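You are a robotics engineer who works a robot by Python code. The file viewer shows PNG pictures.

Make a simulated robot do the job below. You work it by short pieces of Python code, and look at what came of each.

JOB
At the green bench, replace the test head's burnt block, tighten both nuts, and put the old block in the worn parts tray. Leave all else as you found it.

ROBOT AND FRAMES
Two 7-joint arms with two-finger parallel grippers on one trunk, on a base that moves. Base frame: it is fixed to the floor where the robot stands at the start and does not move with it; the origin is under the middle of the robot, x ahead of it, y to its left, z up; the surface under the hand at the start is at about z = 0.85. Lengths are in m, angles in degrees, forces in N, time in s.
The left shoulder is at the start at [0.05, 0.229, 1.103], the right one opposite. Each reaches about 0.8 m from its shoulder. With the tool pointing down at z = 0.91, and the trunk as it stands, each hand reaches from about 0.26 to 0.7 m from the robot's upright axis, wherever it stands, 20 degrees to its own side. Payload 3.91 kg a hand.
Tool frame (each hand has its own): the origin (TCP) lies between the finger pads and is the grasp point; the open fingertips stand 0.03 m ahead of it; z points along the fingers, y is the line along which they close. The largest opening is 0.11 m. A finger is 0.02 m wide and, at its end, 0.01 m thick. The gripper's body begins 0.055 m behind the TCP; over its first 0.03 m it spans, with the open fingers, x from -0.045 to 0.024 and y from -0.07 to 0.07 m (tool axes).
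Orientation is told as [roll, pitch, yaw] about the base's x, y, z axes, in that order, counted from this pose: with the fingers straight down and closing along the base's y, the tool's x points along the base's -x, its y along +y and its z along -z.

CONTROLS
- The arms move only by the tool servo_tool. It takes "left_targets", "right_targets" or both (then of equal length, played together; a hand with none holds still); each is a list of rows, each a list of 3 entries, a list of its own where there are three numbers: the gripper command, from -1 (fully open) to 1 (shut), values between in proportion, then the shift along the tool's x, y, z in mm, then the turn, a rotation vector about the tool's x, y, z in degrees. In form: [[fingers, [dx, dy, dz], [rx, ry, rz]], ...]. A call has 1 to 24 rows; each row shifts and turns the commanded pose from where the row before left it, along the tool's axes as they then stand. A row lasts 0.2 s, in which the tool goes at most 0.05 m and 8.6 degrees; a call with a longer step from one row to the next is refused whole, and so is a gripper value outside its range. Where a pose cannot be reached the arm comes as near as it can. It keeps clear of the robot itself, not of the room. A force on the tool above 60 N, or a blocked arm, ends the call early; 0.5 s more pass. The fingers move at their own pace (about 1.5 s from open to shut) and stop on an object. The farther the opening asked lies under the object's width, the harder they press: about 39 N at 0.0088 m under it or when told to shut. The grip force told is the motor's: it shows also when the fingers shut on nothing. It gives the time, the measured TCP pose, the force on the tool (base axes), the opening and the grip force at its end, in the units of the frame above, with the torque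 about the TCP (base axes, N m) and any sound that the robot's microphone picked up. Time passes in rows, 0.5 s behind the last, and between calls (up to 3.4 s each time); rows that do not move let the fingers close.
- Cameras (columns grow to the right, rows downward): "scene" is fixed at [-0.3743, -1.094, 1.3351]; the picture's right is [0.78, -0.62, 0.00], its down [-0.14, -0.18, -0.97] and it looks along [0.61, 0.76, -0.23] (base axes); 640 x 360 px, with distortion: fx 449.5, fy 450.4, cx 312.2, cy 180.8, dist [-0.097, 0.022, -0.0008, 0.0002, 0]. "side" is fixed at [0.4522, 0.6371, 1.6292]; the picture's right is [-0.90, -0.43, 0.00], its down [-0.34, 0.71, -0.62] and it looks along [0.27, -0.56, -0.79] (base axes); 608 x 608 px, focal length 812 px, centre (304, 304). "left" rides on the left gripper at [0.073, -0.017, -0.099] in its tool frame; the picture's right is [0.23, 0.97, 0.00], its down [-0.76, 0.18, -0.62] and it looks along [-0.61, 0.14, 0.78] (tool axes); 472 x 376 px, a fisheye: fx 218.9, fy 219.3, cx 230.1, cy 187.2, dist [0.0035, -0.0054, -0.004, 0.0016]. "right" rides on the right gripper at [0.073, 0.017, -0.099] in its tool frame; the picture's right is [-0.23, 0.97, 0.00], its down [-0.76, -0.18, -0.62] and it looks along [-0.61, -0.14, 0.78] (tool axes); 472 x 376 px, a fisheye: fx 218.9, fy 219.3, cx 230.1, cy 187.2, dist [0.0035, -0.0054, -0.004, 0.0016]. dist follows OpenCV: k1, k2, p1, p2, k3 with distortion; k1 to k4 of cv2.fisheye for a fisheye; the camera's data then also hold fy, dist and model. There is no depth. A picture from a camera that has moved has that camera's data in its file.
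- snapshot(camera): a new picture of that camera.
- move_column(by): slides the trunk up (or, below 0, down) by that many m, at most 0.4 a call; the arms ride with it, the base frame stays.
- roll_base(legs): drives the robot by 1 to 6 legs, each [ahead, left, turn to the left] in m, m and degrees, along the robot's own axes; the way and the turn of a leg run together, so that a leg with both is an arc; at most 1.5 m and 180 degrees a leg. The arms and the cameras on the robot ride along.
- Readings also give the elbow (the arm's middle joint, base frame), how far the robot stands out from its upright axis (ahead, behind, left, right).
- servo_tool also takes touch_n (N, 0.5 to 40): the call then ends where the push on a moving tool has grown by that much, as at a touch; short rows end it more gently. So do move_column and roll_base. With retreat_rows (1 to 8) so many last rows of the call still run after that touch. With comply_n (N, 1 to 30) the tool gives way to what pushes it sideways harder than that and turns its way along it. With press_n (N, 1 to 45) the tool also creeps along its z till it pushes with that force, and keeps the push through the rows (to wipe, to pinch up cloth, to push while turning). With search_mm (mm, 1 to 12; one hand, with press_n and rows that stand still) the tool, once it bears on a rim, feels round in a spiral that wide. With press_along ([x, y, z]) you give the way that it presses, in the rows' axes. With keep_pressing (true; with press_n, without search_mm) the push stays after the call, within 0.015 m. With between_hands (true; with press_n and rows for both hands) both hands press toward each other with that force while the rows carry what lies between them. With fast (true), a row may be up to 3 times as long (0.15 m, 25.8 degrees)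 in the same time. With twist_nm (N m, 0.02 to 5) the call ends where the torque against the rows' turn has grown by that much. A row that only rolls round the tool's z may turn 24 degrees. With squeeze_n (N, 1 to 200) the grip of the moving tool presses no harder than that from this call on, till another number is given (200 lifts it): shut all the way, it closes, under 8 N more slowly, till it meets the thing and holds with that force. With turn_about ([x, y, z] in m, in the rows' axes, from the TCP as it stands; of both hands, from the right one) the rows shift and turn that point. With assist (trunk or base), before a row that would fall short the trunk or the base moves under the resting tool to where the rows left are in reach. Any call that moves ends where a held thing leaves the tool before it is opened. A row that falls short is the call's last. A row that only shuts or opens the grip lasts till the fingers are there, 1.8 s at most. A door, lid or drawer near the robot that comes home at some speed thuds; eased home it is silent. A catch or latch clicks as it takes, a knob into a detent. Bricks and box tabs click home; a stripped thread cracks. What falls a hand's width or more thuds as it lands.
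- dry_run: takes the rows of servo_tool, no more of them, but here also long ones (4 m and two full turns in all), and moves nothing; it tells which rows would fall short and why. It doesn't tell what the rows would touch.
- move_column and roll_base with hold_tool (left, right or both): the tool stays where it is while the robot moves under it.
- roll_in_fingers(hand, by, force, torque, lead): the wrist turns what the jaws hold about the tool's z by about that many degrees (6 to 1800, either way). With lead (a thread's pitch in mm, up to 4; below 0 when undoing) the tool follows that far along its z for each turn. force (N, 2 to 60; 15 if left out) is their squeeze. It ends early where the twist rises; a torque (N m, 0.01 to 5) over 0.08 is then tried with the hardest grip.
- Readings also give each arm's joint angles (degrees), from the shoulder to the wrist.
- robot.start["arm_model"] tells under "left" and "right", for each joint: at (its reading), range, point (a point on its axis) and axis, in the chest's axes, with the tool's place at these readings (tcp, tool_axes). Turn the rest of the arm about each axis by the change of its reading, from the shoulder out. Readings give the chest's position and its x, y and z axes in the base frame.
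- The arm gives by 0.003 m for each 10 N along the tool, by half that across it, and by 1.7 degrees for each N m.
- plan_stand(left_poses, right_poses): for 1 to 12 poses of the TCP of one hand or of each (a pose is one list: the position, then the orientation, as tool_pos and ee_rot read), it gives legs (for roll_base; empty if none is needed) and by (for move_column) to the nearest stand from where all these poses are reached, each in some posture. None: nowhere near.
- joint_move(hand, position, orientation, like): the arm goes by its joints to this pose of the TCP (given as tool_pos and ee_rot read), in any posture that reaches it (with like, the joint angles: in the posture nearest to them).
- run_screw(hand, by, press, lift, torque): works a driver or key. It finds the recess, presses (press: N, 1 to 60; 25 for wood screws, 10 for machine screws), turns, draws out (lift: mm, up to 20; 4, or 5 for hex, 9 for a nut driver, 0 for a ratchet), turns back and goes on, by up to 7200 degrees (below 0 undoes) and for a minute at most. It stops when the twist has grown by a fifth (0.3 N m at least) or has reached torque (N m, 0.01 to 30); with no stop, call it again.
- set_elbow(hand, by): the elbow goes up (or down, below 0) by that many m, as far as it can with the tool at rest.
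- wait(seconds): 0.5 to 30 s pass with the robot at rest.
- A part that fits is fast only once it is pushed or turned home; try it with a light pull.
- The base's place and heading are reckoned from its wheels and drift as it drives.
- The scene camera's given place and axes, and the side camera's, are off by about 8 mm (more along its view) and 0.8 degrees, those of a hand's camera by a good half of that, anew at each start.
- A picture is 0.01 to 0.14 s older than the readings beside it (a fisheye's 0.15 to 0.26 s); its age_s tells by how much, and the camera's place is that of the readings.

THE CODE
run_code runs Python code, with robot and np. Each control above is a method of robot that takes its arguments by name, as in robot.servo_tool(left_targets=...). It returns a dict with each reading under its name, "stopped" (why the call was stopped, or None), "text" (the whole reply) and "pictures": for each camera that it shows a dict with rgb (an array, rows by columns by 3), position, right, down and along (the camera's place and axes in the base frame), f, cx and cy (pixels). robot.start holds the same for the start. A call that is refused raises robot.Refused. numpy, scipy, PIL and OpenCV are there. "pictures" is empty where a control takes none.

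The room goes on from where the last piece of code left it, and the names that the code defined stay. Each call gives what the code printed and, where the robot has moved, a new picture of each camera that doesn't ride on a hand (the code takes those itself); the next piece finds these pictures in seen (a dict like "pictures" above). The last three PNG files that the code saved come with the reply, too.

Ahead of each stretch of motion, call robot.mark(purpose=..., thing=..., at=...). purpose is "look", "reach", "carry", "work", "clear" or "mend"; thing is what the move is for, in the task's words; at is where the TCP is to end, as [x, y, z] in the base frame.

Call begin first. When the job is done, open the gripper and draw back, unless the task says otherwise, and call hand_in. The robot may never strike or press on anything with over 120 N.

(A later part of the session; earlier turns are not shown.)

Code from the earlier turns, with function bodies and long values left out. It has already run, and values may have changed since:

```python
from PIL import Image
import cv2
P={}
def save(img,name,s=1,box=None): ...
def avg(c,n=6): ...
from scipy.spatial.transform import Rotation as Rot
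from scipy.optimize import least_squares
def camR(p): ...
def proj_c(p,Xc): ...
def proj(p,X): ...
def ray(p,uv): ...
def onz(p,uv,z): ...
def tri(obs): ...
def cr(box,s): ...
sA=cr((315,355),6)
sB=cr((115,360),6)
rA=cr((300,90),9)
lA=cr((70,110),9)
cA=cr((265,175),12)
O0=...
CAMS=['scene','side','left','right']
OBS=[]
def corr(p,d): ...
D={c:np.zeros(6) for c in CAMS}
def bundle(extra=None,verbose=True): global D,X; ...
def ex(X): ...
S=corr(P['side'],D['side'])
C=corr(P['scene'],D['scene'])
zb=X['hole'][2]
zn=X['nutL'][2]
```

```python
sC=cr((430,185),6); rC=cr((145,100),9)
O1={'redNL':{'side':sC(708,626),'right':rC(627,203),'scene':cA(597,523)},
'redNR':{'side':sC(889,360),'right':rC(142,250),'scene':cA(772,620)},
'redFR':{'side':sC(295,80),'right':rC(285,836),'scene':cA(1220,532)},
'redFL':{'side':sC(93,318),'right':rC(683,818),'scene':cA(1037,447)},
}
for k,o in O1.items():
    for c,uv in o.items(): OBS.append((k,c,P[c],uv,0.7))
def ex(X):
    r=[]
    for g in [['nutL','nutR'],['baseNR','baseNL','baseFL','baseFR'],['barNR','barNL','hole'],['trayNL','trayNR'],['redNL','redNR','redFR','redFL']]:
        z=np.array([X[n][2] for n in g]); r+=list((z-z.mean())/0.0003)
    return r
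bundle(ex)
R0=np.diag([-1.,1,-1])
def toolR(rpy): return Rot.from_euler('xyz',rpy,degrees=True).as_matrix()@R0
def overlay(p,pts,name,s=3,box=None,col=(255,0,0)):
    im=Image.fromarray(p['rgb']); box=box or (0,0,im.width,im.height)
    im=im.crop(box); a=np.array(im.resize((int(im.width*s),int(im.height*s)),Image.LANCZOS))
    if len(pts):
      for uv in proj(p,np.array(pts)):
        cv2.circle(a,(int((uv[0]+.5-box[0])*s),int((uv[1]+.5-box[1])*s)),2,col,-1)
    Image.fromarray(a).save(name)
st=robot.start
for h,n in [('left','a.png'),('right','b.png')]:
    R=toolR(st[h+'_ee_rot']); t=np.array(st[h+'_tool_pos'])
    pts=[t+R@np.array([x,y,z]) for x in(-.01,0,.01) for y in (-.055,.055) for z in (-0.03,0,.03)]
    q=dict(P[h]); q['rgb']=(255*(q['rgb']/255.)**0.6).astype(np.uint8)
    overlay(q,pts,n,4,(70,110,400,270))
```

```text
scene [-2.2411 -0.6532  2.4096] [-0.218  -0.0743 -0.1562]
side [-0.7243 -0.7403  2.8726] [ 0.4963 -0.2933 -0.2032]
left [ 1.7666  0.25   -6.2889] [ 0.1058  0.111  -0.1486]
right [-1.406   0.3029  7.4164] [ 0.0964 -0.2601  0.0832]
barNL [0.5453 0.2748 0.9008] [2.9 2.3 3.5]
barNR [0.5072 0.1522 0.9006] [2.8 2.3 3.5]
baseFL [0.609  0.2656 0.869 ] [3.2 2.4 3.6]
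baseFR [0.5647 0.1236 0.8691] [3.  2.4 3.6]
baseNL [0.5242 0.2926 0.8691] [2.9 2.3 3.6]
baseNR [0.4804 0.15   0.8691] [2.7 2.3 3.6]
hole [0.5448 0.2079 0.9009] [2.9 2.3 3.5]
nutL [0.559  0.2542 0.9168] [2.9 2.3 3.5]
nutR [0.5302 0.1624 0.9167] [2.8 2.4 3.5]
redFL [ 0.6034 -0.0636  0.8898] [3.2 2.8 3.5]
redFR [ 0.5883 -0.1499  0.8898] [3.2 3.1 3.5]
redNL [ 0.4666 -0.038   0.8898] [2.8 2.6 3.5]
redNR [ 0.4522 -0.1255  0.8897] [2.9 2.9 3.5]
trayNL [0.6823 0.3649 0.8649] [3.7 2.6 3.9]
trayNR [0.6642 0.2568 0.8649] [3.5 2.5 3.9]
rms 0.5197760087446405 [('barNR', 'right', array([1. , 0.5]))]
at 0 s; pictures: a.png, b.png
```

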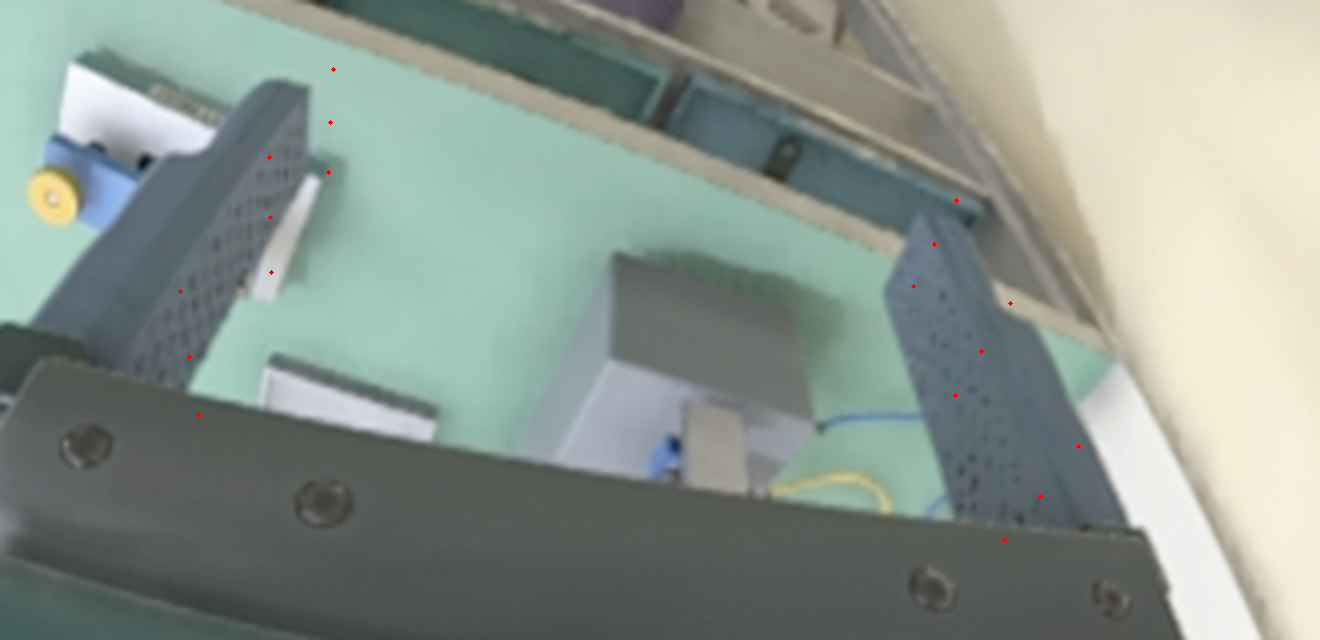

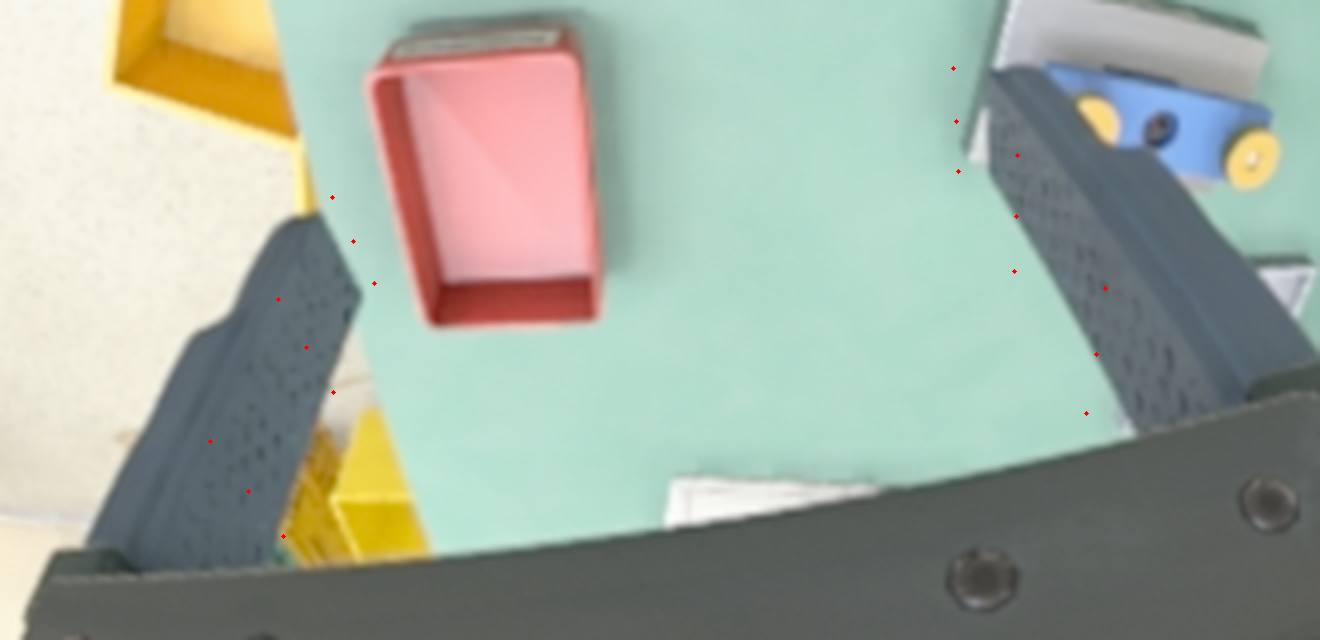

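```python
fA=cr((70,110),4)
FT=[]
def addtips(h,p,r,uvs,w=None):
    R=toolR(r[h+'_ee_rot']); t=np.array(r[h+'_tool_pos']); w=w or r[h+'_width']
    for (sx,sy),uv in uvs.items(): FT.append((h,p,t+R@np.array([sx*.01,sy*w/2,.03]),uv))
addtips('left',P['left'],st,{(1,-1):lA(700,190),(-1,-1):lA(693,395),(1,1):fA(921,211),(-1,1):fA(884,290)})
addtips('right',P['right'],st,{(1,-1):fA(319,212),(-1,-1):fA(362,295),(1,1):rA(155,337),(-1,1):rA(155,570)})
def bundle(extra=None,verbose=True):
    global D,X,S,C
    names=sorted(set(o[0] for o in OBS))
    X0=[tri([(corr(o[2],D[o[1]]),o[3]) for o in OBS if o[0]==n])[0] for n in names]
    x0=np.concatenate([np.concatenate([D[c] for c in CAMS]),np.ravel(X0)])
    def f(x):
        d={c:x[6*i:6*i+6] for i,c in enumerate(CAMS)}; XX=dict(zip(names,x[24:].reshape(-1,3)))
        r=[];cache={}
        for n,c,p,uv,s in OBS:
            if id(p) not in cache: cache[id(p)]=corr(p,d[c])
            r+=list((proj(cache[id(p)],XX[n])[0]-uv)/s)
        for c,p,Y,uv in FT:
            if id(p) not in cache: cache[id(p)]=corr(p,d[c])
            r+=list((proj(cache[id(p)],Y)[0]-uv)/1.0)
        for c in CAMS:
            k=1 if c in('scene','side') else 0.6
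            r+=list(d[c][:3]/(np.array([.005,.005,.009])*k))+list(d[c][3:]/(np.radians(0.5)*k))
        if extra: r+=extra(XX)
        return np.array(r)
    s=least_squares(f,x0,x_scale=1e-3)
    D={c:s.x[6*i:6*i+6] for i,c in enumerate(CAMS)}; X=dict(zip(names,s.x[24:].reshape(-1,3)))
    cov=np.linalg.inv(s.jac.T@s.jac); sd=np.sqrt(np.diag(cov))[24:].reshape(-1,3)
    S=corr(P['side'],D['side']); C=corr(P['scene'],D['scene'])
    if verbose:
        for c in CAMS: print(c,D[c][:3]*1000,np.degrees(D[c][3:]))
        for n,e in zip(names,sd): print(n,X[n],np.round(e*1000,1))
        rr=s.fun[:2*len(OBS)].reshape(-1,2)
        print('rms',np.sqrt((rr**2).mean()),[(o[0],o[1],np.round(q*o[4],1)) for o,q in zip(OBS,rr) if np.abs(q).max()>2])
        print('tips',s.fun[2*len(OBS):2*len(OBS)+2*len(FT)].round(1))
bundle(ex)
Lc=corr(P['left'],D['left']); Rc=corr(P['right'],D['right'])
cB=cr((240,100),5)
print('corner',tri([(Rc,np.array([268,172])/2-.5),(C,cB(378,752))]))
zt=0.851
print('edge',[onz(Rc,np.array(u)/2-.5,zt) for u in [(268,172),(520,147),(740,163),(915,212)]])
print('edge L',[onz(Lc,np.array(u)/2-.5,zt) for u in [(30,157),(400,265),(697,400)]])
print('wheels',[onz(Lc,np.array(u)/2-.5,0.07) for u in [(185,20),(325,17)]],onz(Rc,np.array([340,36])/2,0.07))
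print('wall floor',[onz(Lc,np.array(u)/2-.5,0.0) for u in [(570,205),(615,105),(610,65),(650,0)]])
print('card',[onz(S,u,zt) for u in [(60,412),(326,221)]], tri([(S,np.array([241,-2])),(C,cB(927,187))]))
print('tester',tri([(S,np.array([127,492])),(C,cB(300,338))]),[onz(S,u,0.93) for u in [(127,492),(283,607),(40,590)]])
print('black box',[onz(S,u,zt) for u in [(113,507)]])
save(P['scene']['rgb'],'a.png',2)
```

```text
scene [-2.4552  0.9682  1.1512] [-0.3212 -0.0613 -0.086 ]
side [-2.2233  0.2106  1.3144] [ 0.3416 -0.3496 -0.1543]
left [ 5.0102 -0.3351 -3.9449] [ 0.2187  0.1043 -0.089 ]
right [-1.0213 -2.7006 11.0382] [ 0.0524 -0.1693  0.1608]
barNL [0.5465 0.2767 0.8955] [1.6 1.3 1.9]
barNR [0.5081 0.1536 0.8953] [1.3 1.1 1.9]
baseFL [0.6106 0.2677 0.8637] [1.9 1.3 2.1]
baseFR [0.566  0.1251 0.8637] [1.6 1.1 2. ]
baseNL [0.5253 0.2948 0.8637] [1.5 1.2 2. ]
baseNR [0.4812 0.1515 0.8637] [1.3 1.1 2. ]
hole [0.5459 0.2096 0.8956] [1.5 1.2 1.9]
nutL [0.5602 0.2561 0.9116] [1.6 1.2 2. ]
nutR [0.5312 0.1639 0.9116] [1.4 1.3 2. ]
redFL [ 0.6046 -0.0627  0.8846] [1.8 1.6 2.1]
redFR [ 0.5894 -0.1492  0.8846] [1.9 1.9 2.1]
redNL [ 0.4672 -0.0371  0.8846] [1.4 1.3 2.1]
redNR [ 0.4527 -0.1247  0.8845] [1.4 1.7 2.1]
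trayNL [0.6845 0.3675 0.8594] [2.3 1.5 2.4]
trayNR [0.6661 0.2588 0.8594] [2.1 1.4 2.4]
rms 0.5141472329252781 [('barNR', 'right', array([1. , 0.5]))]
tips [ 0.4 -0.7  0.2  1.3  0.3 -0.9 -0.5  0.6 -0.3 -1.4  0.6  0.8 -0.6 -0.7  0.2  1. ]
corner (array([ 0.3728, -0.1627,  0.8411]), [array([ 0. , -0.1]), array([ 0.1, -0. ])])
edge [array([ 0.3723, -0.158 ,  0.851 ]), array([0.4115, 0.052 , 0.851 ]), array([0.4472, 0.2556, 0.851 ]), array([0.506 , 0.5647, 0.851 ])]
edge L [array([ 0.3801, -0.0932,  0.851 ]), array([0.4646, 0.3851, 0.851 ]), array([0.5483, 0.7736, 0.851 ])]
wheels [array([ 0.1687, -0.3887,  0.07  ]), array([0.1689, 0.0309, 0.07  ])] [ 0.1483 -0.2335  0.07  ]
wall floor [array([0.5499, 0.7881, 0.    ]), array([0.2254, 0.8176, 0.    ]), array([0.1198, 0.7691, 0.    ]), array([-0.1179,  0.8216,  0.    ])]
card [array([0.9034, 0.3404, 0.851 ]), array([ 0.7636, -0.0539,  0.851 ])] (array([ 0.9066, -0.112 ,  1.1091]), [array([-0.6, -2.7]), array([-0.5,  0.7])])
tester (array([0.7488, 0.4141, 0.9353]), [array([-0.7, -1.3]), array([-0.3,  0.2])]) [array([0.7497, 0.4132, 0.93  ]), array([0.572 , 0.4432, 0.93  ]), array([0.7659, 0.5221, 0.93  ])]
black box [array([0.7867, 0.4079, 0.851 ])]
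at 0 s; pictures: a.png
```

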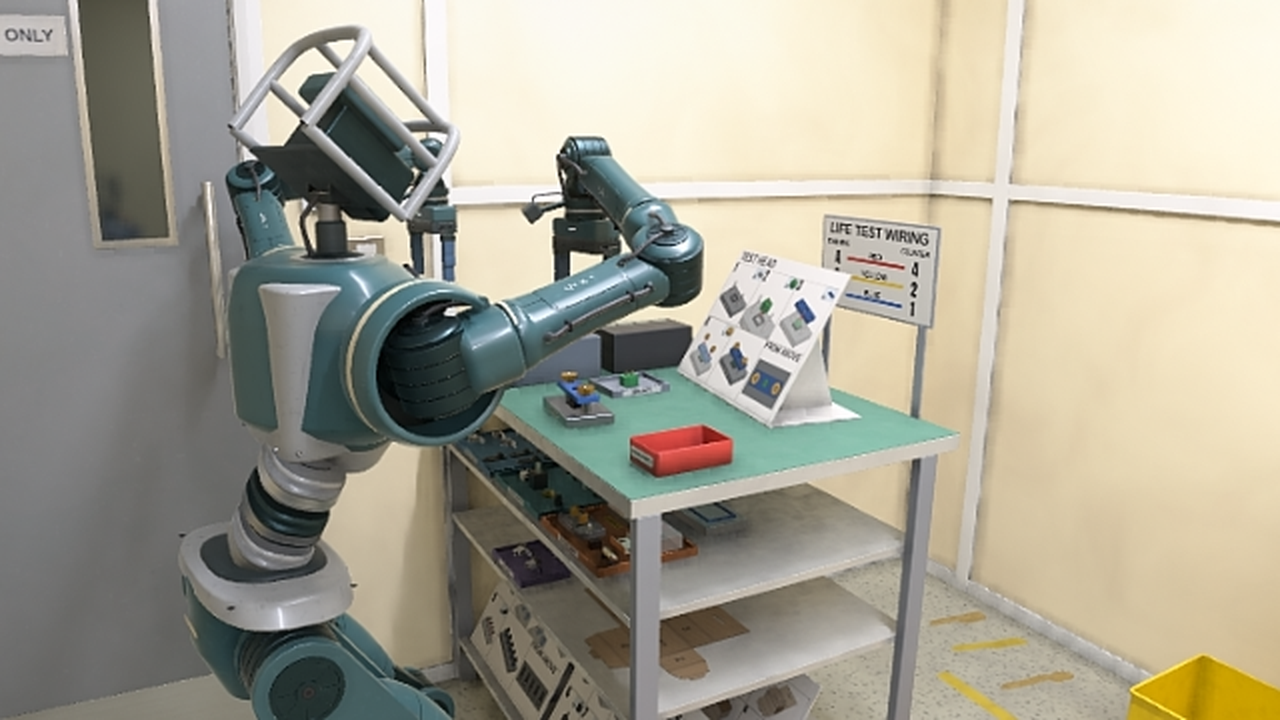

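```python
print(robot.plan_stand(left_poses=[[0.738,0.301,0.89,0,0,-9.6],[0.546,0.21,0.9,0,0,72.5],[0.52,-0.085,0.89,0,0,-10]],right_poses=[[0.56,0.256,0.93,0,0,0],[0.531,0.164,0.93,0,0,0],[0.546,0.21,0.91,0,0,72.5]])['text'])
g=lambda a:(255*(a/255.)**0.6).astype(np.uint8)
save(g(P['left']['rgb']),'a.png',3,(0,0,472,220))
save(g(P['right']['rgb']),'b.png',3,(0,0,472,220))
save(g(P['scene']['rgb']),'c.png',3,(60,60,400,360))
```

```text
legs: None
by: None
at 0 s; pictures: scene, side, a.png, b.png, c.png
```

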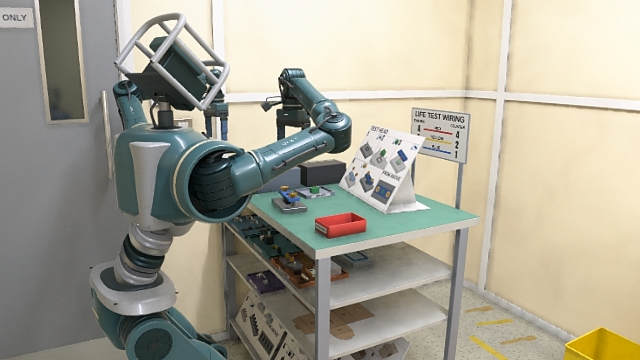

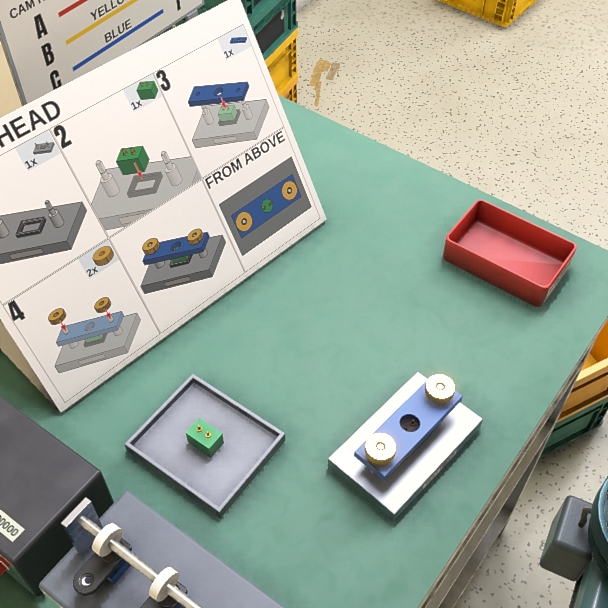

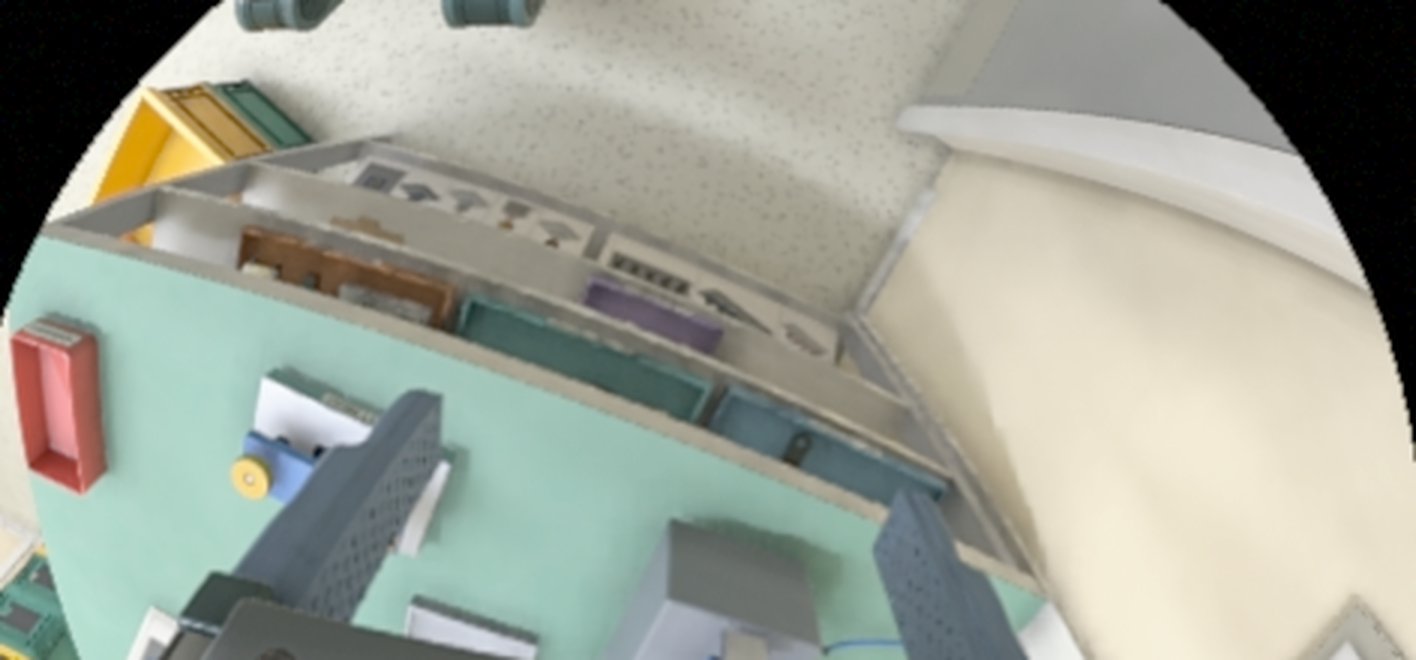

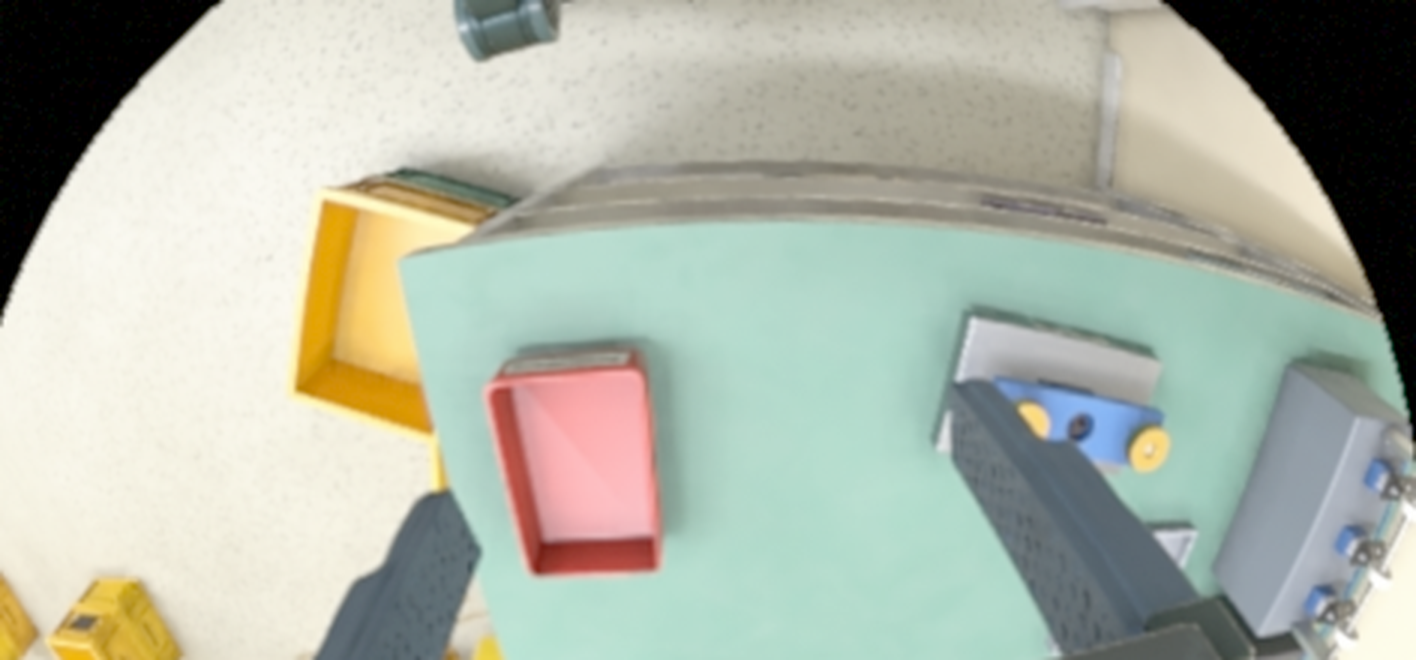

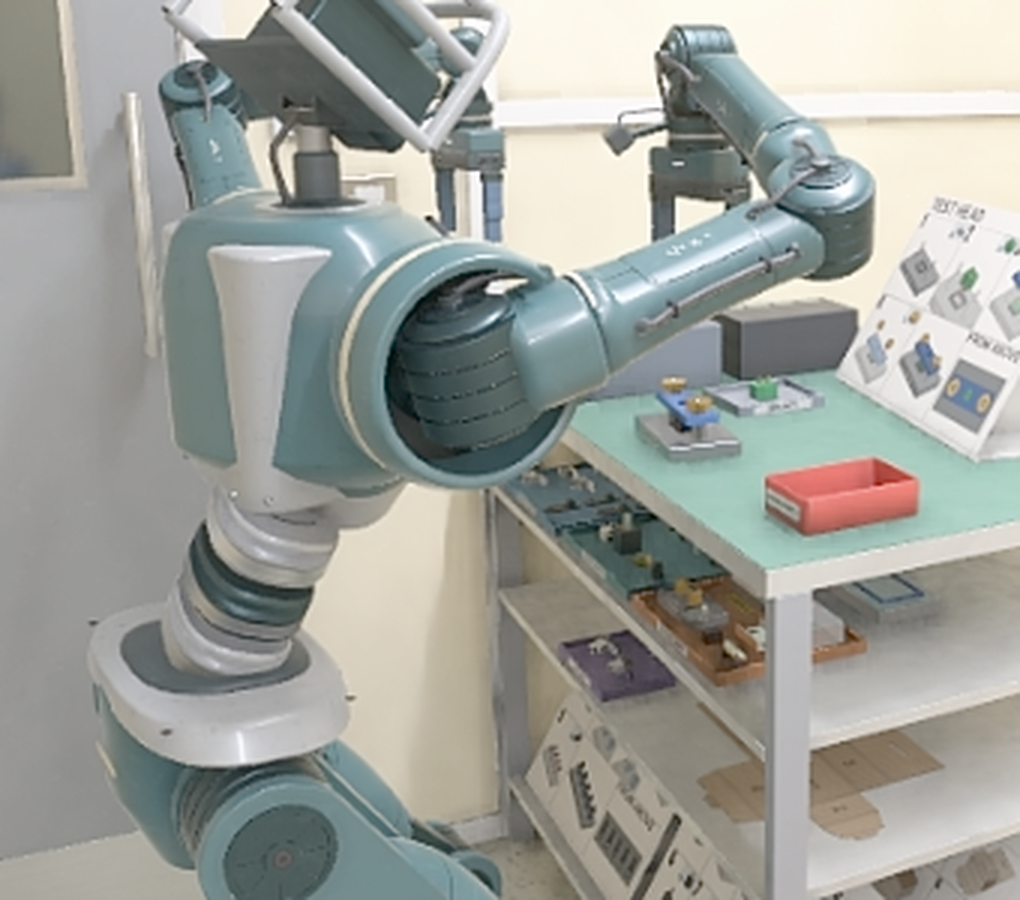

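```python
def ps(**k):
    r=robot.plan_stand(**k); return r['text'].replace('\n',' ')
sp=[0.738,0.301,0.89,0,0,-9.6]; se=[0.546,0.21,0.9,0,0,72.5]; rt=[0.52,-0.085,0.89,0,0,-10]; nL=[0.56,0.256,0.93,0,0,0]; nR=[0.531,0.164,0.93,0,0,0]
print('L sp',ps(left_poses=[sp]))
print('L sp se',ps(left_poses=[sp,se]))
print('L sp se rt',ps(left_poses=[sp,se,rt]))
print('L se rt nuts',ps(left_poses=[se,rt,nL,nR]))
print('R nuts',ps(right_poses=[nL,nR]))
print('R nuts se',ps(right_poses=[nL,nR,se]))
print('R nuts se rt',ps(right_poses=[nL,nR,se,rt]))
print('R nuts se rt, L sp se',ps(right_poses=[nL,nR,se,rt],left_poses=[sp,se]))
print('knee',tri([(Lc,np.array([238,29])/3),(Rc,np.array([478,60])/3)]),tri([(Lc,np.array([310,31])/3),(Rc,np.array([555,38])/3)]))
```

```text
L sp legs: [[0.075, 0.075, 0.0], [0.0, 0.0, -30.0]] by: 0.0
L sp se legs: [[0.075, 0.075, 0.0], [0.0, 0.0, -30.0]] by: 0.0
L sp se rt legs: [[0.075, 0.075, 0.0], [0.0, 0.0, -30.0]] by: 0.0
L se rt nuts legs: [[0.075, -0.075, 0.0]] by: 0.0
R nuts legs: [[0.075, 0.15, 0.0], [0.0, 0.0, 15.0]] by: 0.0
R nuts se legs: [[0.075, 0.15, 0.0], [0.0, 0.0, 15.0]] by: 0.0
R nuts se rt legs: [[0.075, 0.15, 0.0], [0.0, 0.0, 15.0]] by: 0.0
R nuts se rt, L sp se legs: [[0.15, 0.375, 0.0], [0.0, 0.0, -30.0]] by: 0.1
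knee (array([ 0.2066, -0.1835,  0.46  ]), [array([0.1, 0.7]), array([-0.4, -0.7])]) (array([ 0.2091, -0.1036,  0.4064]), [array([-0.1, -0.7]), array([0.4, 0.7])])
at 0 s; pictures: scene, side
```

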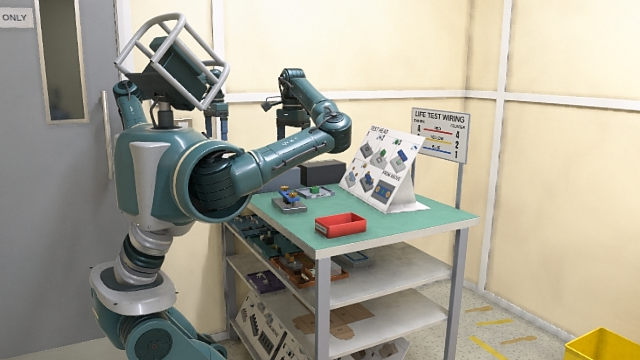

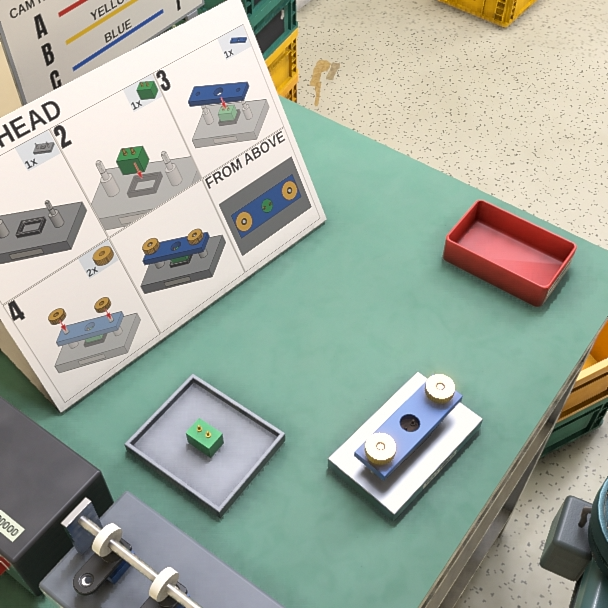

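```python
last=robot.start
def pose(h,r=None):
    r=r or last; return np.array(r[h+'_tool_pos'],float),toolR(r[h+'_ee_rot'])
def rows_from(p,R,seq):
    rows=[]
    for g,q,Q in seq:
        rows.append([float(np.clip(g,-1,1)),[float(v) for v in R.T@(q-p)*1000],[float(v) for v in Rot.from_matrix(R.T@Q).as_rotvec(degrees=True)]]); p,R=q,Q
    return rows
def equiv(w,stand):
    c,s=np.cos(np.radians(stand[2])),np.sin(np.radians(stand[2])); dx,dy=w[0]-stand[0],w[1]-stand[1]
    return np.array([c*dx+s*dy,-s*dx+c*dy,w[2]]),toolR([0,0,w[5]-stand[2]])
for stand in [(0.12,0.13,-5),(0.13,0.12,-10)]:
    print(stand)
    seq=[(0,*equiv(w,stand)) for w in [nL,nR,se]]
    print([s[1] for s in seq])
    print(robot.dry_run(right_targets=rows_from(*pose('right'),seq))['text'])
    seq=[(0,*equiv(w,stand)) for w in [sp,se,rt]]
    print([s[1] for s in seq])
    rs=[(0,np.array([0.3,-0.42,1.0]),toolR([0,0,0]))]*3
    print(robot.dry_run(left_targets=rows_from(*pose('left'),seq),right_targets=rows_from(*pose('right'),rs))['text'])
```

```text
(0.12, 0.13, -5)
[array([0.4273, 0.1639, 0.93  ]), array([0.4065, 0.0697, 0.93  ]), array([0.4174, 0.1168, 0.9   ])]
every row is in reach
[array([0.6007, 0.2242, 0.89  ]), array([0.4174, 0.1168, 0.9   ]), array([ 0.4172, -0.1793,  0.89  ])]
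left hand would fall short: row 1, 2, 3 (row 1: joint 1, 2 at its end (1 is at the shoulder); short by 0.066 m and 0.0 degrees; another posture of the arm reaches the last pose; with assist the robot looks for a place from which the rows are in reach)
(0.13, 0.12, -10)
[array([0.3999, 0.2086, 0.93  ]), array([0.3873, 0.113 , 0.93  ]), array([0.3941, 0.1609, 0.9   ])]
right hand would fall short: row 3 (row 3: joint 7 at its end (1 is at the shoulder); short by 0.004 m and 5.0 degrees; another posture of the arm reaches the last pose; with assist the robot looks for a place from which the rows are in reach)
[array([0.5673, 0.2838, 0.89  ]), array([0.3941, 0.1609, 0.9   ]), array([ 0.4197, -0.1342,  0.89  ])]
left hand would fall short: row 1, 3 (row 1: joint 1, 2 at its end (1 is at the shoulder); short by 0.01 m and 0.0 degrees; another posture of the arm reaches the last pose; with assist the robot looks for a place from which the rows are in reach)
at 0 s; pictures: scene, side
```

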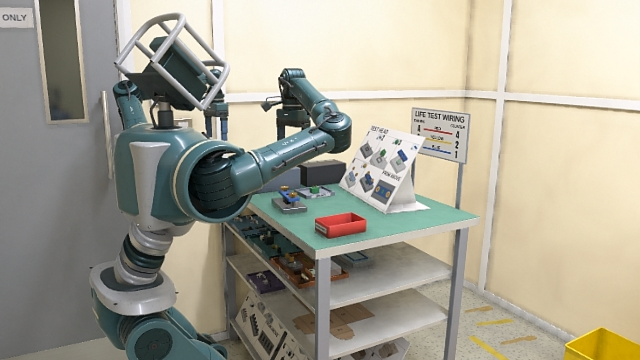

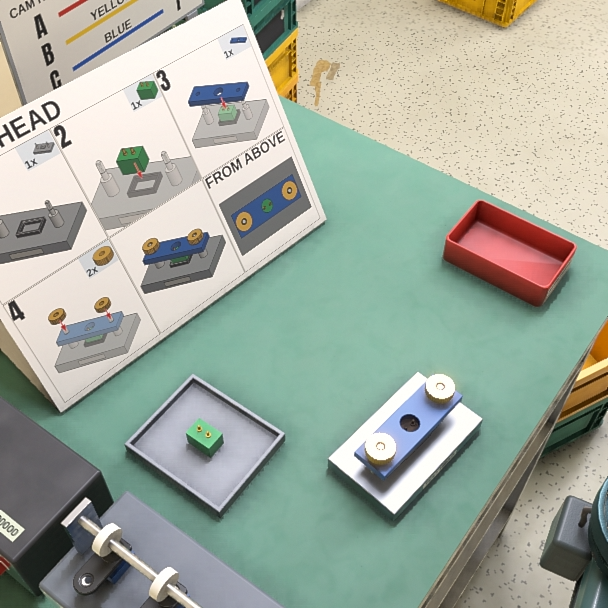

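```python
AM=robot.start['arm_model']
def fk(h,q):
    m=AM[h]; R=np.eye(3); t=np.zeros(3); pts=[]
    for i in range(7):
        a=np.array(m['axis'][i]); a/=np.linalg.norm(a); p=np.array(m['point'][i])
        pts.append(R@p+t)
        Ri=Rot.from_rotvec(a*np.radians(q[i]-m['at'][i])).as_matrix()
        t=t+R@(p-Ri@p); R=R@Ri
    return R@np.array(m['tcp'])+t,R@np.array(m['tool_axes']).T,np.array(pts)
def ik(h,p,Rt,q0,ez=None):
    lo,hi=np.array(AM[h]['range']).T; mid=(lo+hi)/2; hw=(hi-lo)/2
    def f(q):
        t,R,pts=fk(h,q)
        r=list((t-p)*1000)+list(Rot.from_matrix(R.T@Rt).as_rotvec(degrees=True)*3)+list(0.5*((q-mid)/hw)**3)
        if ez is not None: r.append((pts[3][2]-ez)*20)
        return r
    s=least_squares(f,np.clip(q0,lo+1,hi-1),bounds=(lo,hi)); t,R,pts=fk(h,s.x)
    return s.x.round(0),round(np.linalg.norm(t-p)*1000,1),pts[3].round(3)
cz=np.array([0,0,1.1017])
for stand in [(0.12,0.13,-5),(0.11,0.07,-12),(0.10,0.05,-15)]:
    print(stand)
    for n,w in [('sp',sp),('se+',se),('se-',se[:5]+[-107.5]),('rt',rt),('nL',nL),('nR',nR)]:
        p,R=equiv(w,stand); print(' L',n,*ik('left',p-cz,R,[90,30,70,70,70,-90,60]),*ik('left',p-cz,R,[90,30,-90,70,-70,90,-60]))
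    for n,w in [('nL',nL),('nR',nR),('se+',se),('se-',se[:5]+[-107.5]),('rt',rt)]:
        p,R=equiv(w,stand); print(' R',n,*ik('right',p-cz,R,AM['right']['at']))
```

```text
(0.12, 0.13, -5)
 L sp [ 89.  28. -93.  59.  91. -87.  26.] 0.0 [ 0.332  0.359 -0.006] [  91.   28.  -97.   59.  -85.   85. -154.] 0.0 [0.333 0.358 0.004]
 L se+ [  97.   36. -101.  110.   93.  -82.  150.] 0.0 [0.311 0.395 0.029] [  98.   36. -102.  110.  -86.   81.  -30.] 0.0 [0.311 0.394 0.035]
 L se- [  20.  -23.    3.  125.  -42. -115.  172.] 115.4 [ 0.164  0.109 -0.263] [ 100.   35. -104.  110.  -85.   80.  150.] 0.0 [0.311 0.393 0.041]
 L rt [ 89. -19. -94.  59.  91. -87.  73.] 0.0 [ 0.337  0.11  -0.005] [  91.  -19.  -97.   59.  -85.   85. -107.] 0.0 [0.336 0.109 0.005]
 L nL [100.  43. -99. 110.  96. -85.  71.] 0.0 [0.285 0.428 0.04 ] [ 102.   43. -101.  110.  -83.   84. -110.] 0.0 [0.285 0.427 0.046]
 L nR [ 101.   28. -100.  108.   98.  -83.   84.] 0.0 [0.328 0.358 0.053] [ 104.   28. -102.  108.  -80.   81.  -97.] 0.0 [0.326 0.356 0.063]
 R nL [  98.  -16.  -97.   61.  -79.   86. -108.] 0.0 [ 0.34  -0.123  0.037]
 R nR [ 102.    3. -100.   88.  -78.   81. -101.] 0.0 [ 0.354 -0.223  0.061]
 R se+ [  91.   -5.  -93.   78.  -90.   87. -172.] 3.3 [ 0.357 -0.18   0.002]
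 R se- [ 96.  -6. -99.  76. -82.  82.   4.] 0.0 [ 0.354 -0.174  0.029]
 R rt [  95.   47. -101.  113.  -89.   82. -109.] 0.0 [ 0.276 -0.442  0.018]
(0.11, 0.07, -12)
 L sp [ 89.  46. -92.  66.  90. -87.  22.] 0.0 [ 0.278  0.44  -0.006] [  91.   46.  -96.   66.  -87.   85. -158.] 0.0 [0.278 0.44  0.002]
 L se+ [ 94.  57. -97. 118.  90. -86. 145.] 0.0 [0.234 0.479 0.01 ] [ 96.  57. -99. 118. -89.  85. -35.] 0.0 [0.234 0.479 0.015]
 L se- [134. -23. 147. 126. -93. -53. 172.] 39.3 [0.271 0.118 0.187] [ 132.   35. -147.  133. -104.   52. -172.] 32.4 [0.253 0.398 0.163]
 L rt [ 93.   3. -97.  83.  94. -83.  82.] 0.0 [0.36  0.223 0.013] [  96.    2. -101.   83.  -83.   80.  -99.] 0.0 [0.359 0.221 0.026]
 L nL [ 98.  64. -96. 117.  94. -90.  64.] 0.0 [0.201 0.5   0.019] [  99.   64.  -98.  117.  -86.   89. -116.] 0.0 [0.201 0.5   0.022]
 L nR [101.  49. -99. 119.  96. -86.  81.] 0.0 [0.264 0.451 0.038] [ 102.   49. -101.  119.  -84.   85. -100.] 0.0 [0.264 0.45  0.043]
 R nL [  92.  -23.  -90.   59.  -88.   79. -110.] 32.8 [ 0.327 -0.089  0.011]
 R nR [  98.  -18.  -96.   66.  -79.   85. -109.] 0.0 [ 0.336 -0.115  0.04 ]
 R se+ [  92.  -23.  -95.   63.  -91.   82. -172.] 14.7 [ 0.328 -0.09   0.006]
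 R se- [ 88. -23. -90.  58. -92.  86.  -3.] 10.8 [ 0.327 -0.089 -0.01 ]
 R rt [  97.   26. -102.  102.  -86.   80. -107.] 0.0 [ 0.336 -0.346  0.031]
(0.1, 0.05, -15)
 L sp [ 88.  52. -91.  66.  90. -87.  20.] 0.0 [ 0.256  0.461 -0.007] [  91.   52.  -95.   66.  -88.   86. -160.] 0.0 [0.256 0.461 0.   ]
 L se+ [ 91.  65. -94. 119.  89. -87. 142.] 0.0 [0.198 0.502 0.002] [ 93.  65. -96. 119. -90.  87. -38.] 0.0 [0.199 0.502 0.006]
 L se- [135. -23. 147. 129. -91. -46. 172.] 24.7 [0.267 0.118 0.193] [ 132.   43. -147.  135. -106.   60. -172.] 37.6 [0.235 0.434 0.142]
 L rt [ 94.  10. -98.  89.  94. -82.  83.] 0.0 [0.358 0.265 0.017] [  96.   10. -102.   89.  -83.   80.  -97.] 0.0 [0.357 0.263 0.03 ]
 L nL [ 95.  72. -92. 117.  93. -91.  60.] 0.0 [0.166 0.517 0.01 ] [  97.   72.  -94.  117.  -87.   91. -120.] 0.0 [0.166 0.517 0.012]
 L nR [100.  57. -98. 121.  95. -88.  78.] 0.0 [0.232 0.479 0.029] [ 101.   57. -100.  121.  -85.   87. -102.] 0.0 [0.232 0.479 0.033]
 R nL [  92.  -23.  -90.   62.  -90.   72. -110.] 52.2 [ 0.327 -0.089  0.007]
 R nR [  93.  -23.  -90.   60.  -87.   88. -112.] 7.3 [ 0.327 -0.089  0.015]
 R se+ [  90.  -23.  -93.   65.  -95.   77. -172.] 30.5 [ 0.328 -0.09  -0.002]
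 R se- [ 87. -23. -90.  61. -93.  79.  -3.] 29.2 [ 0.327 -0.089 -0.012]
 R rt [  97.   17. -102.   95.  -84.   79. -109.] 0.0 [ 0.35  -0.303  0.031]
at 0 s; pictures: none, as the robot has not moved
```

```python
stand=(0.14,0.13,-5.5)
for n,w in [('rt',[0.515,-0.088,0.885,0,0,-10]),('sp',sp)]:
    p,R=equiv(w,stand); p[1]*=-1
    print(n,p,robot.dry_run(right_targets=rows_from(*pose('right'),[(0,p+[0,0,.08],toolR([0,0,-30])),(0,p,toolR([0,0,-30]))]))['text'])
seq=[(0,*equiv(w,stand)) for w in [nL[:5]+[-17],nL[:5]+[-107],nL[:5]+[-170],nR[:5]+[-107],se[:5]+[-107.5]]]
print(robot.dry_run(right_targets=rows_from(*pose('right'),seq))['text'])
for n,w in [('nL',nL[:5]+[-60]),('nR',nR[:5]+[-60])]:
    p,R=equiv(w,stand); print(' R',n,*ik('right',p-cz,R,AM['right']['at']))
```

```text
rt [0.3942 0.1811 0.885 ] every row is in reach
sp [ 0.5789 -0.2275  0.89  ] every row is in reach
every row is in reach
 R nL [ 99. -16. -97.  67. -78.  85. -44.] 0.0 [ 0.34  -0.127  0.042]
 R nR [ 103.    3. -101.   92.  -77.   80.  -38.] 0.0 [ 0.353 -0.224  0.067]
at 0 s; pictures: scene, side
```

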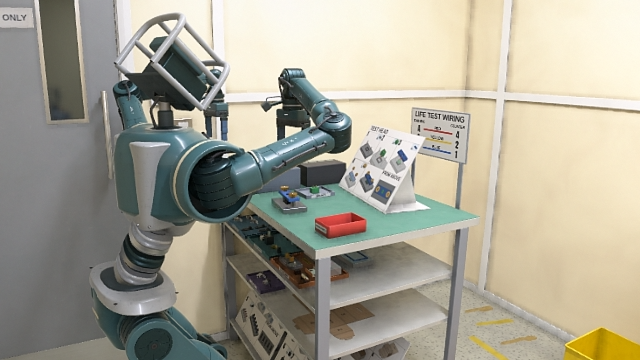

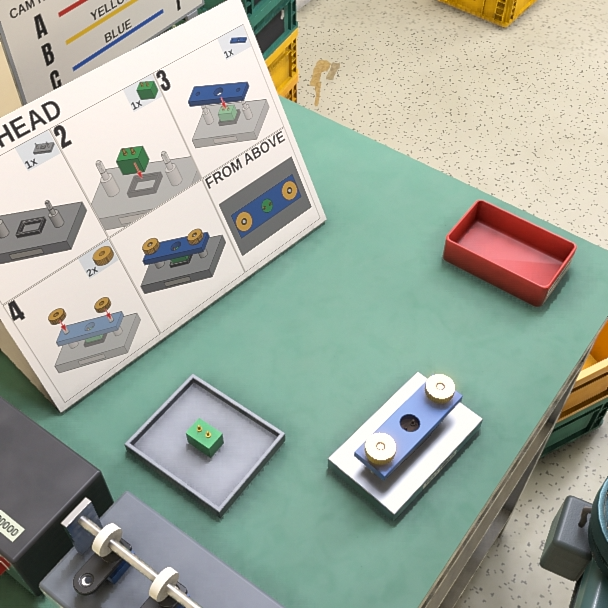

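```python
def show(r,hs=('right',)):
    global last
    last=r
    keep=[l for l in r['text'].split('\n') if not any(l.startswith(o+'_') for o in ('left','right') if o not in hs) and not l.startswith(('chest axes','trunk travel','stands out'))]
    print('\n'.join(keep)); return r
robot.mark(purpose='reach',thing="test head's nuts",at=[0.555,0.094,1.123])
r=show(robot.roll_base(legs=[[0.134,0.136,-5.5]]),('left','right'))
P1={c:avg(c,4) for c in ['left','right']}
r1=r
save(P1['left']['rgb'],'a.png',2); save(P1['right']['rgb'],'b.png',2)
```

```text
time: 6.0
left_tool_pos: [0.5326, 0.4981, 1.1238]
left_ee_rot: [0.0, 0.0, -5.0]
left_ft_force: [0.5, -0.4, -0.6]
left_ft_torque: [-0.03, 0.0, 0.02]
left_width: 0.1101
left_grasp_force: 0.1
left_joint angles: [-4.9, 119.8, 20.9, 99.5, 122.2, -98.3, 18.8]
left_elbow: [0.2545, 0.6026, 1.262]
right_tool_pos: [0.546, 0.0848, 1.1232]
right_ee_rot: [0.0, 0.1, -5.1]
right_ft_force: [-0.3, 0.9, 0.8]
right_ft_torque: [-0.01, -0.01, 0.03]
right_width: 0.1099
right_grasp_force: 0.0
right_joint angles: [105.5, 9.5, -70.5, 83.2, -76.2, 113.1, -100.8]
right_elbow: [0.4521, -0.1755, 1.1895]
robot x, y, heading: [0.1313, 0.1198, -5.1]
chest position: [0.1311, 0.1167, 1.1026]
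stops so far: 1
stopped in leg 1: the robot was blocked (the scanner: something stands in the base's way); the commanded pose is now the measured one
at 6 s; pictures: scene, side, a.png, b.png
```

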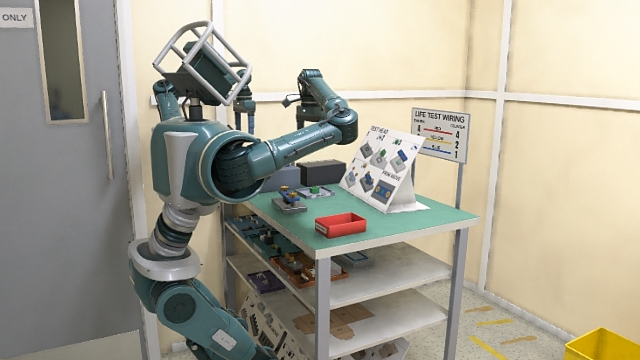

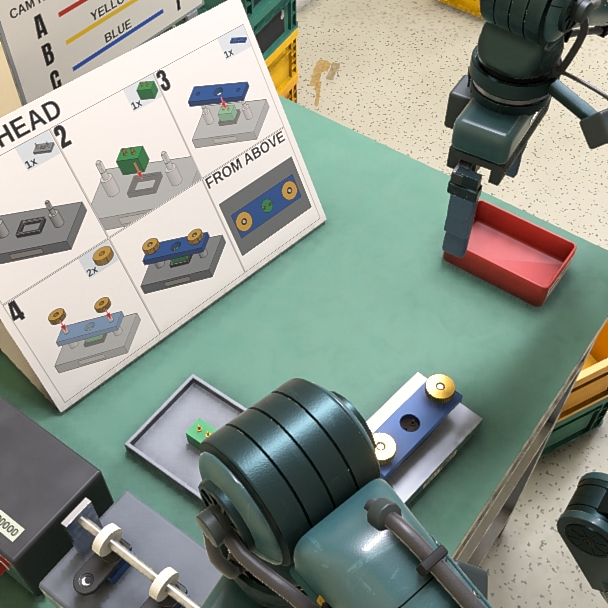

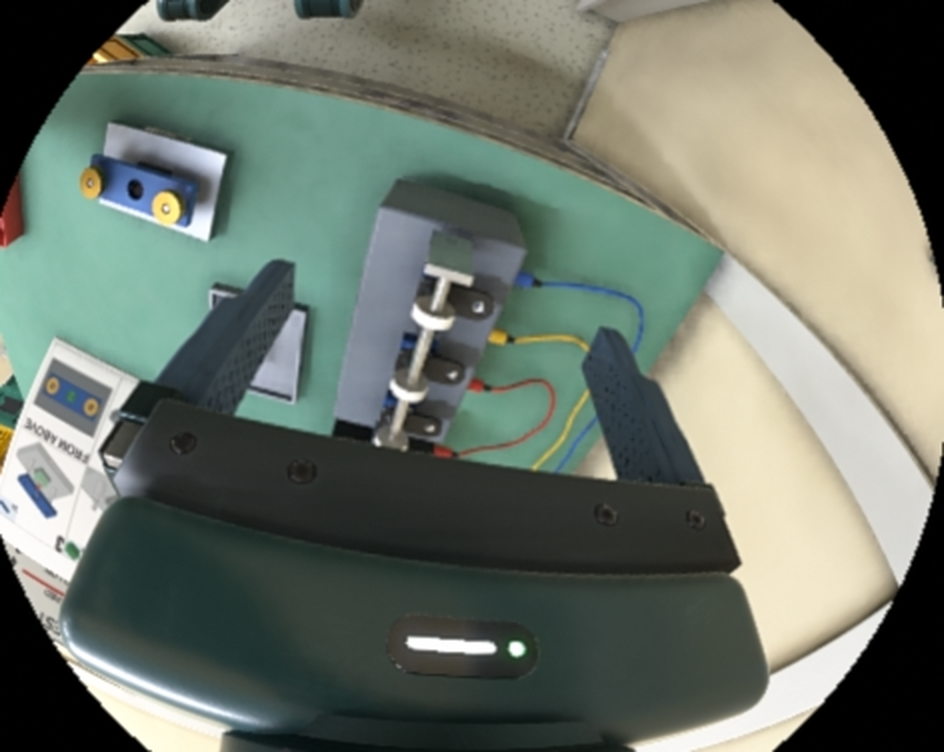

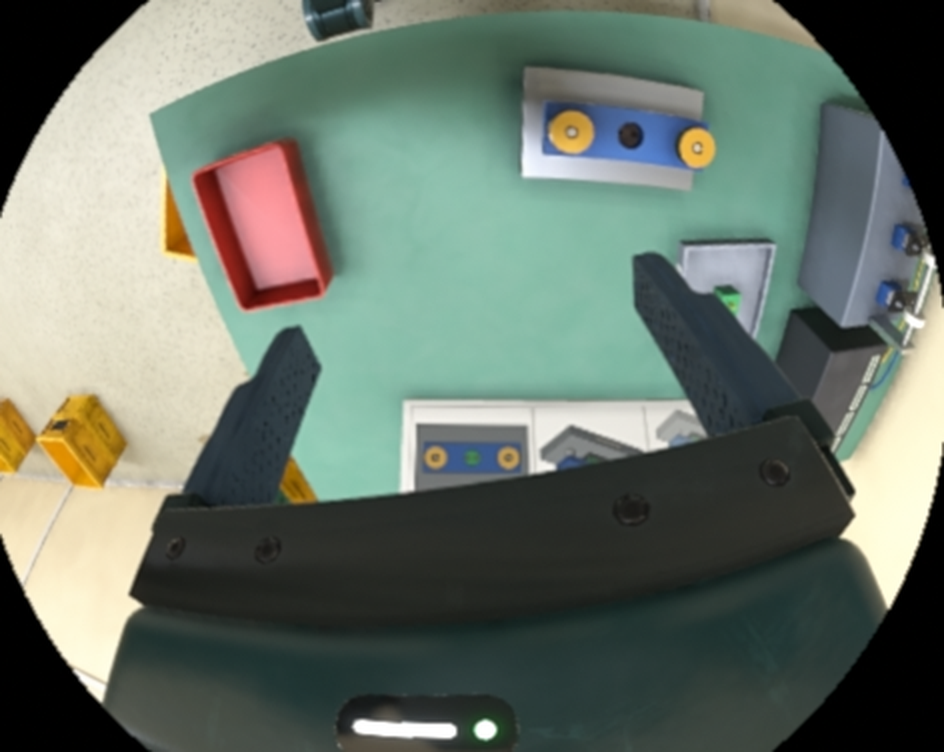

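```python
save(P1['right']['rgb'],'a.png',8,(250,25,400,175))
save(P1['left']['rgb'],'b.png',8,(30,55,165,210))
save(P1['right']['rgb'],'c.png',8,(65,45,215,215))
```

```text
at 6 s; pictures: a.png, b.png, c.png
```

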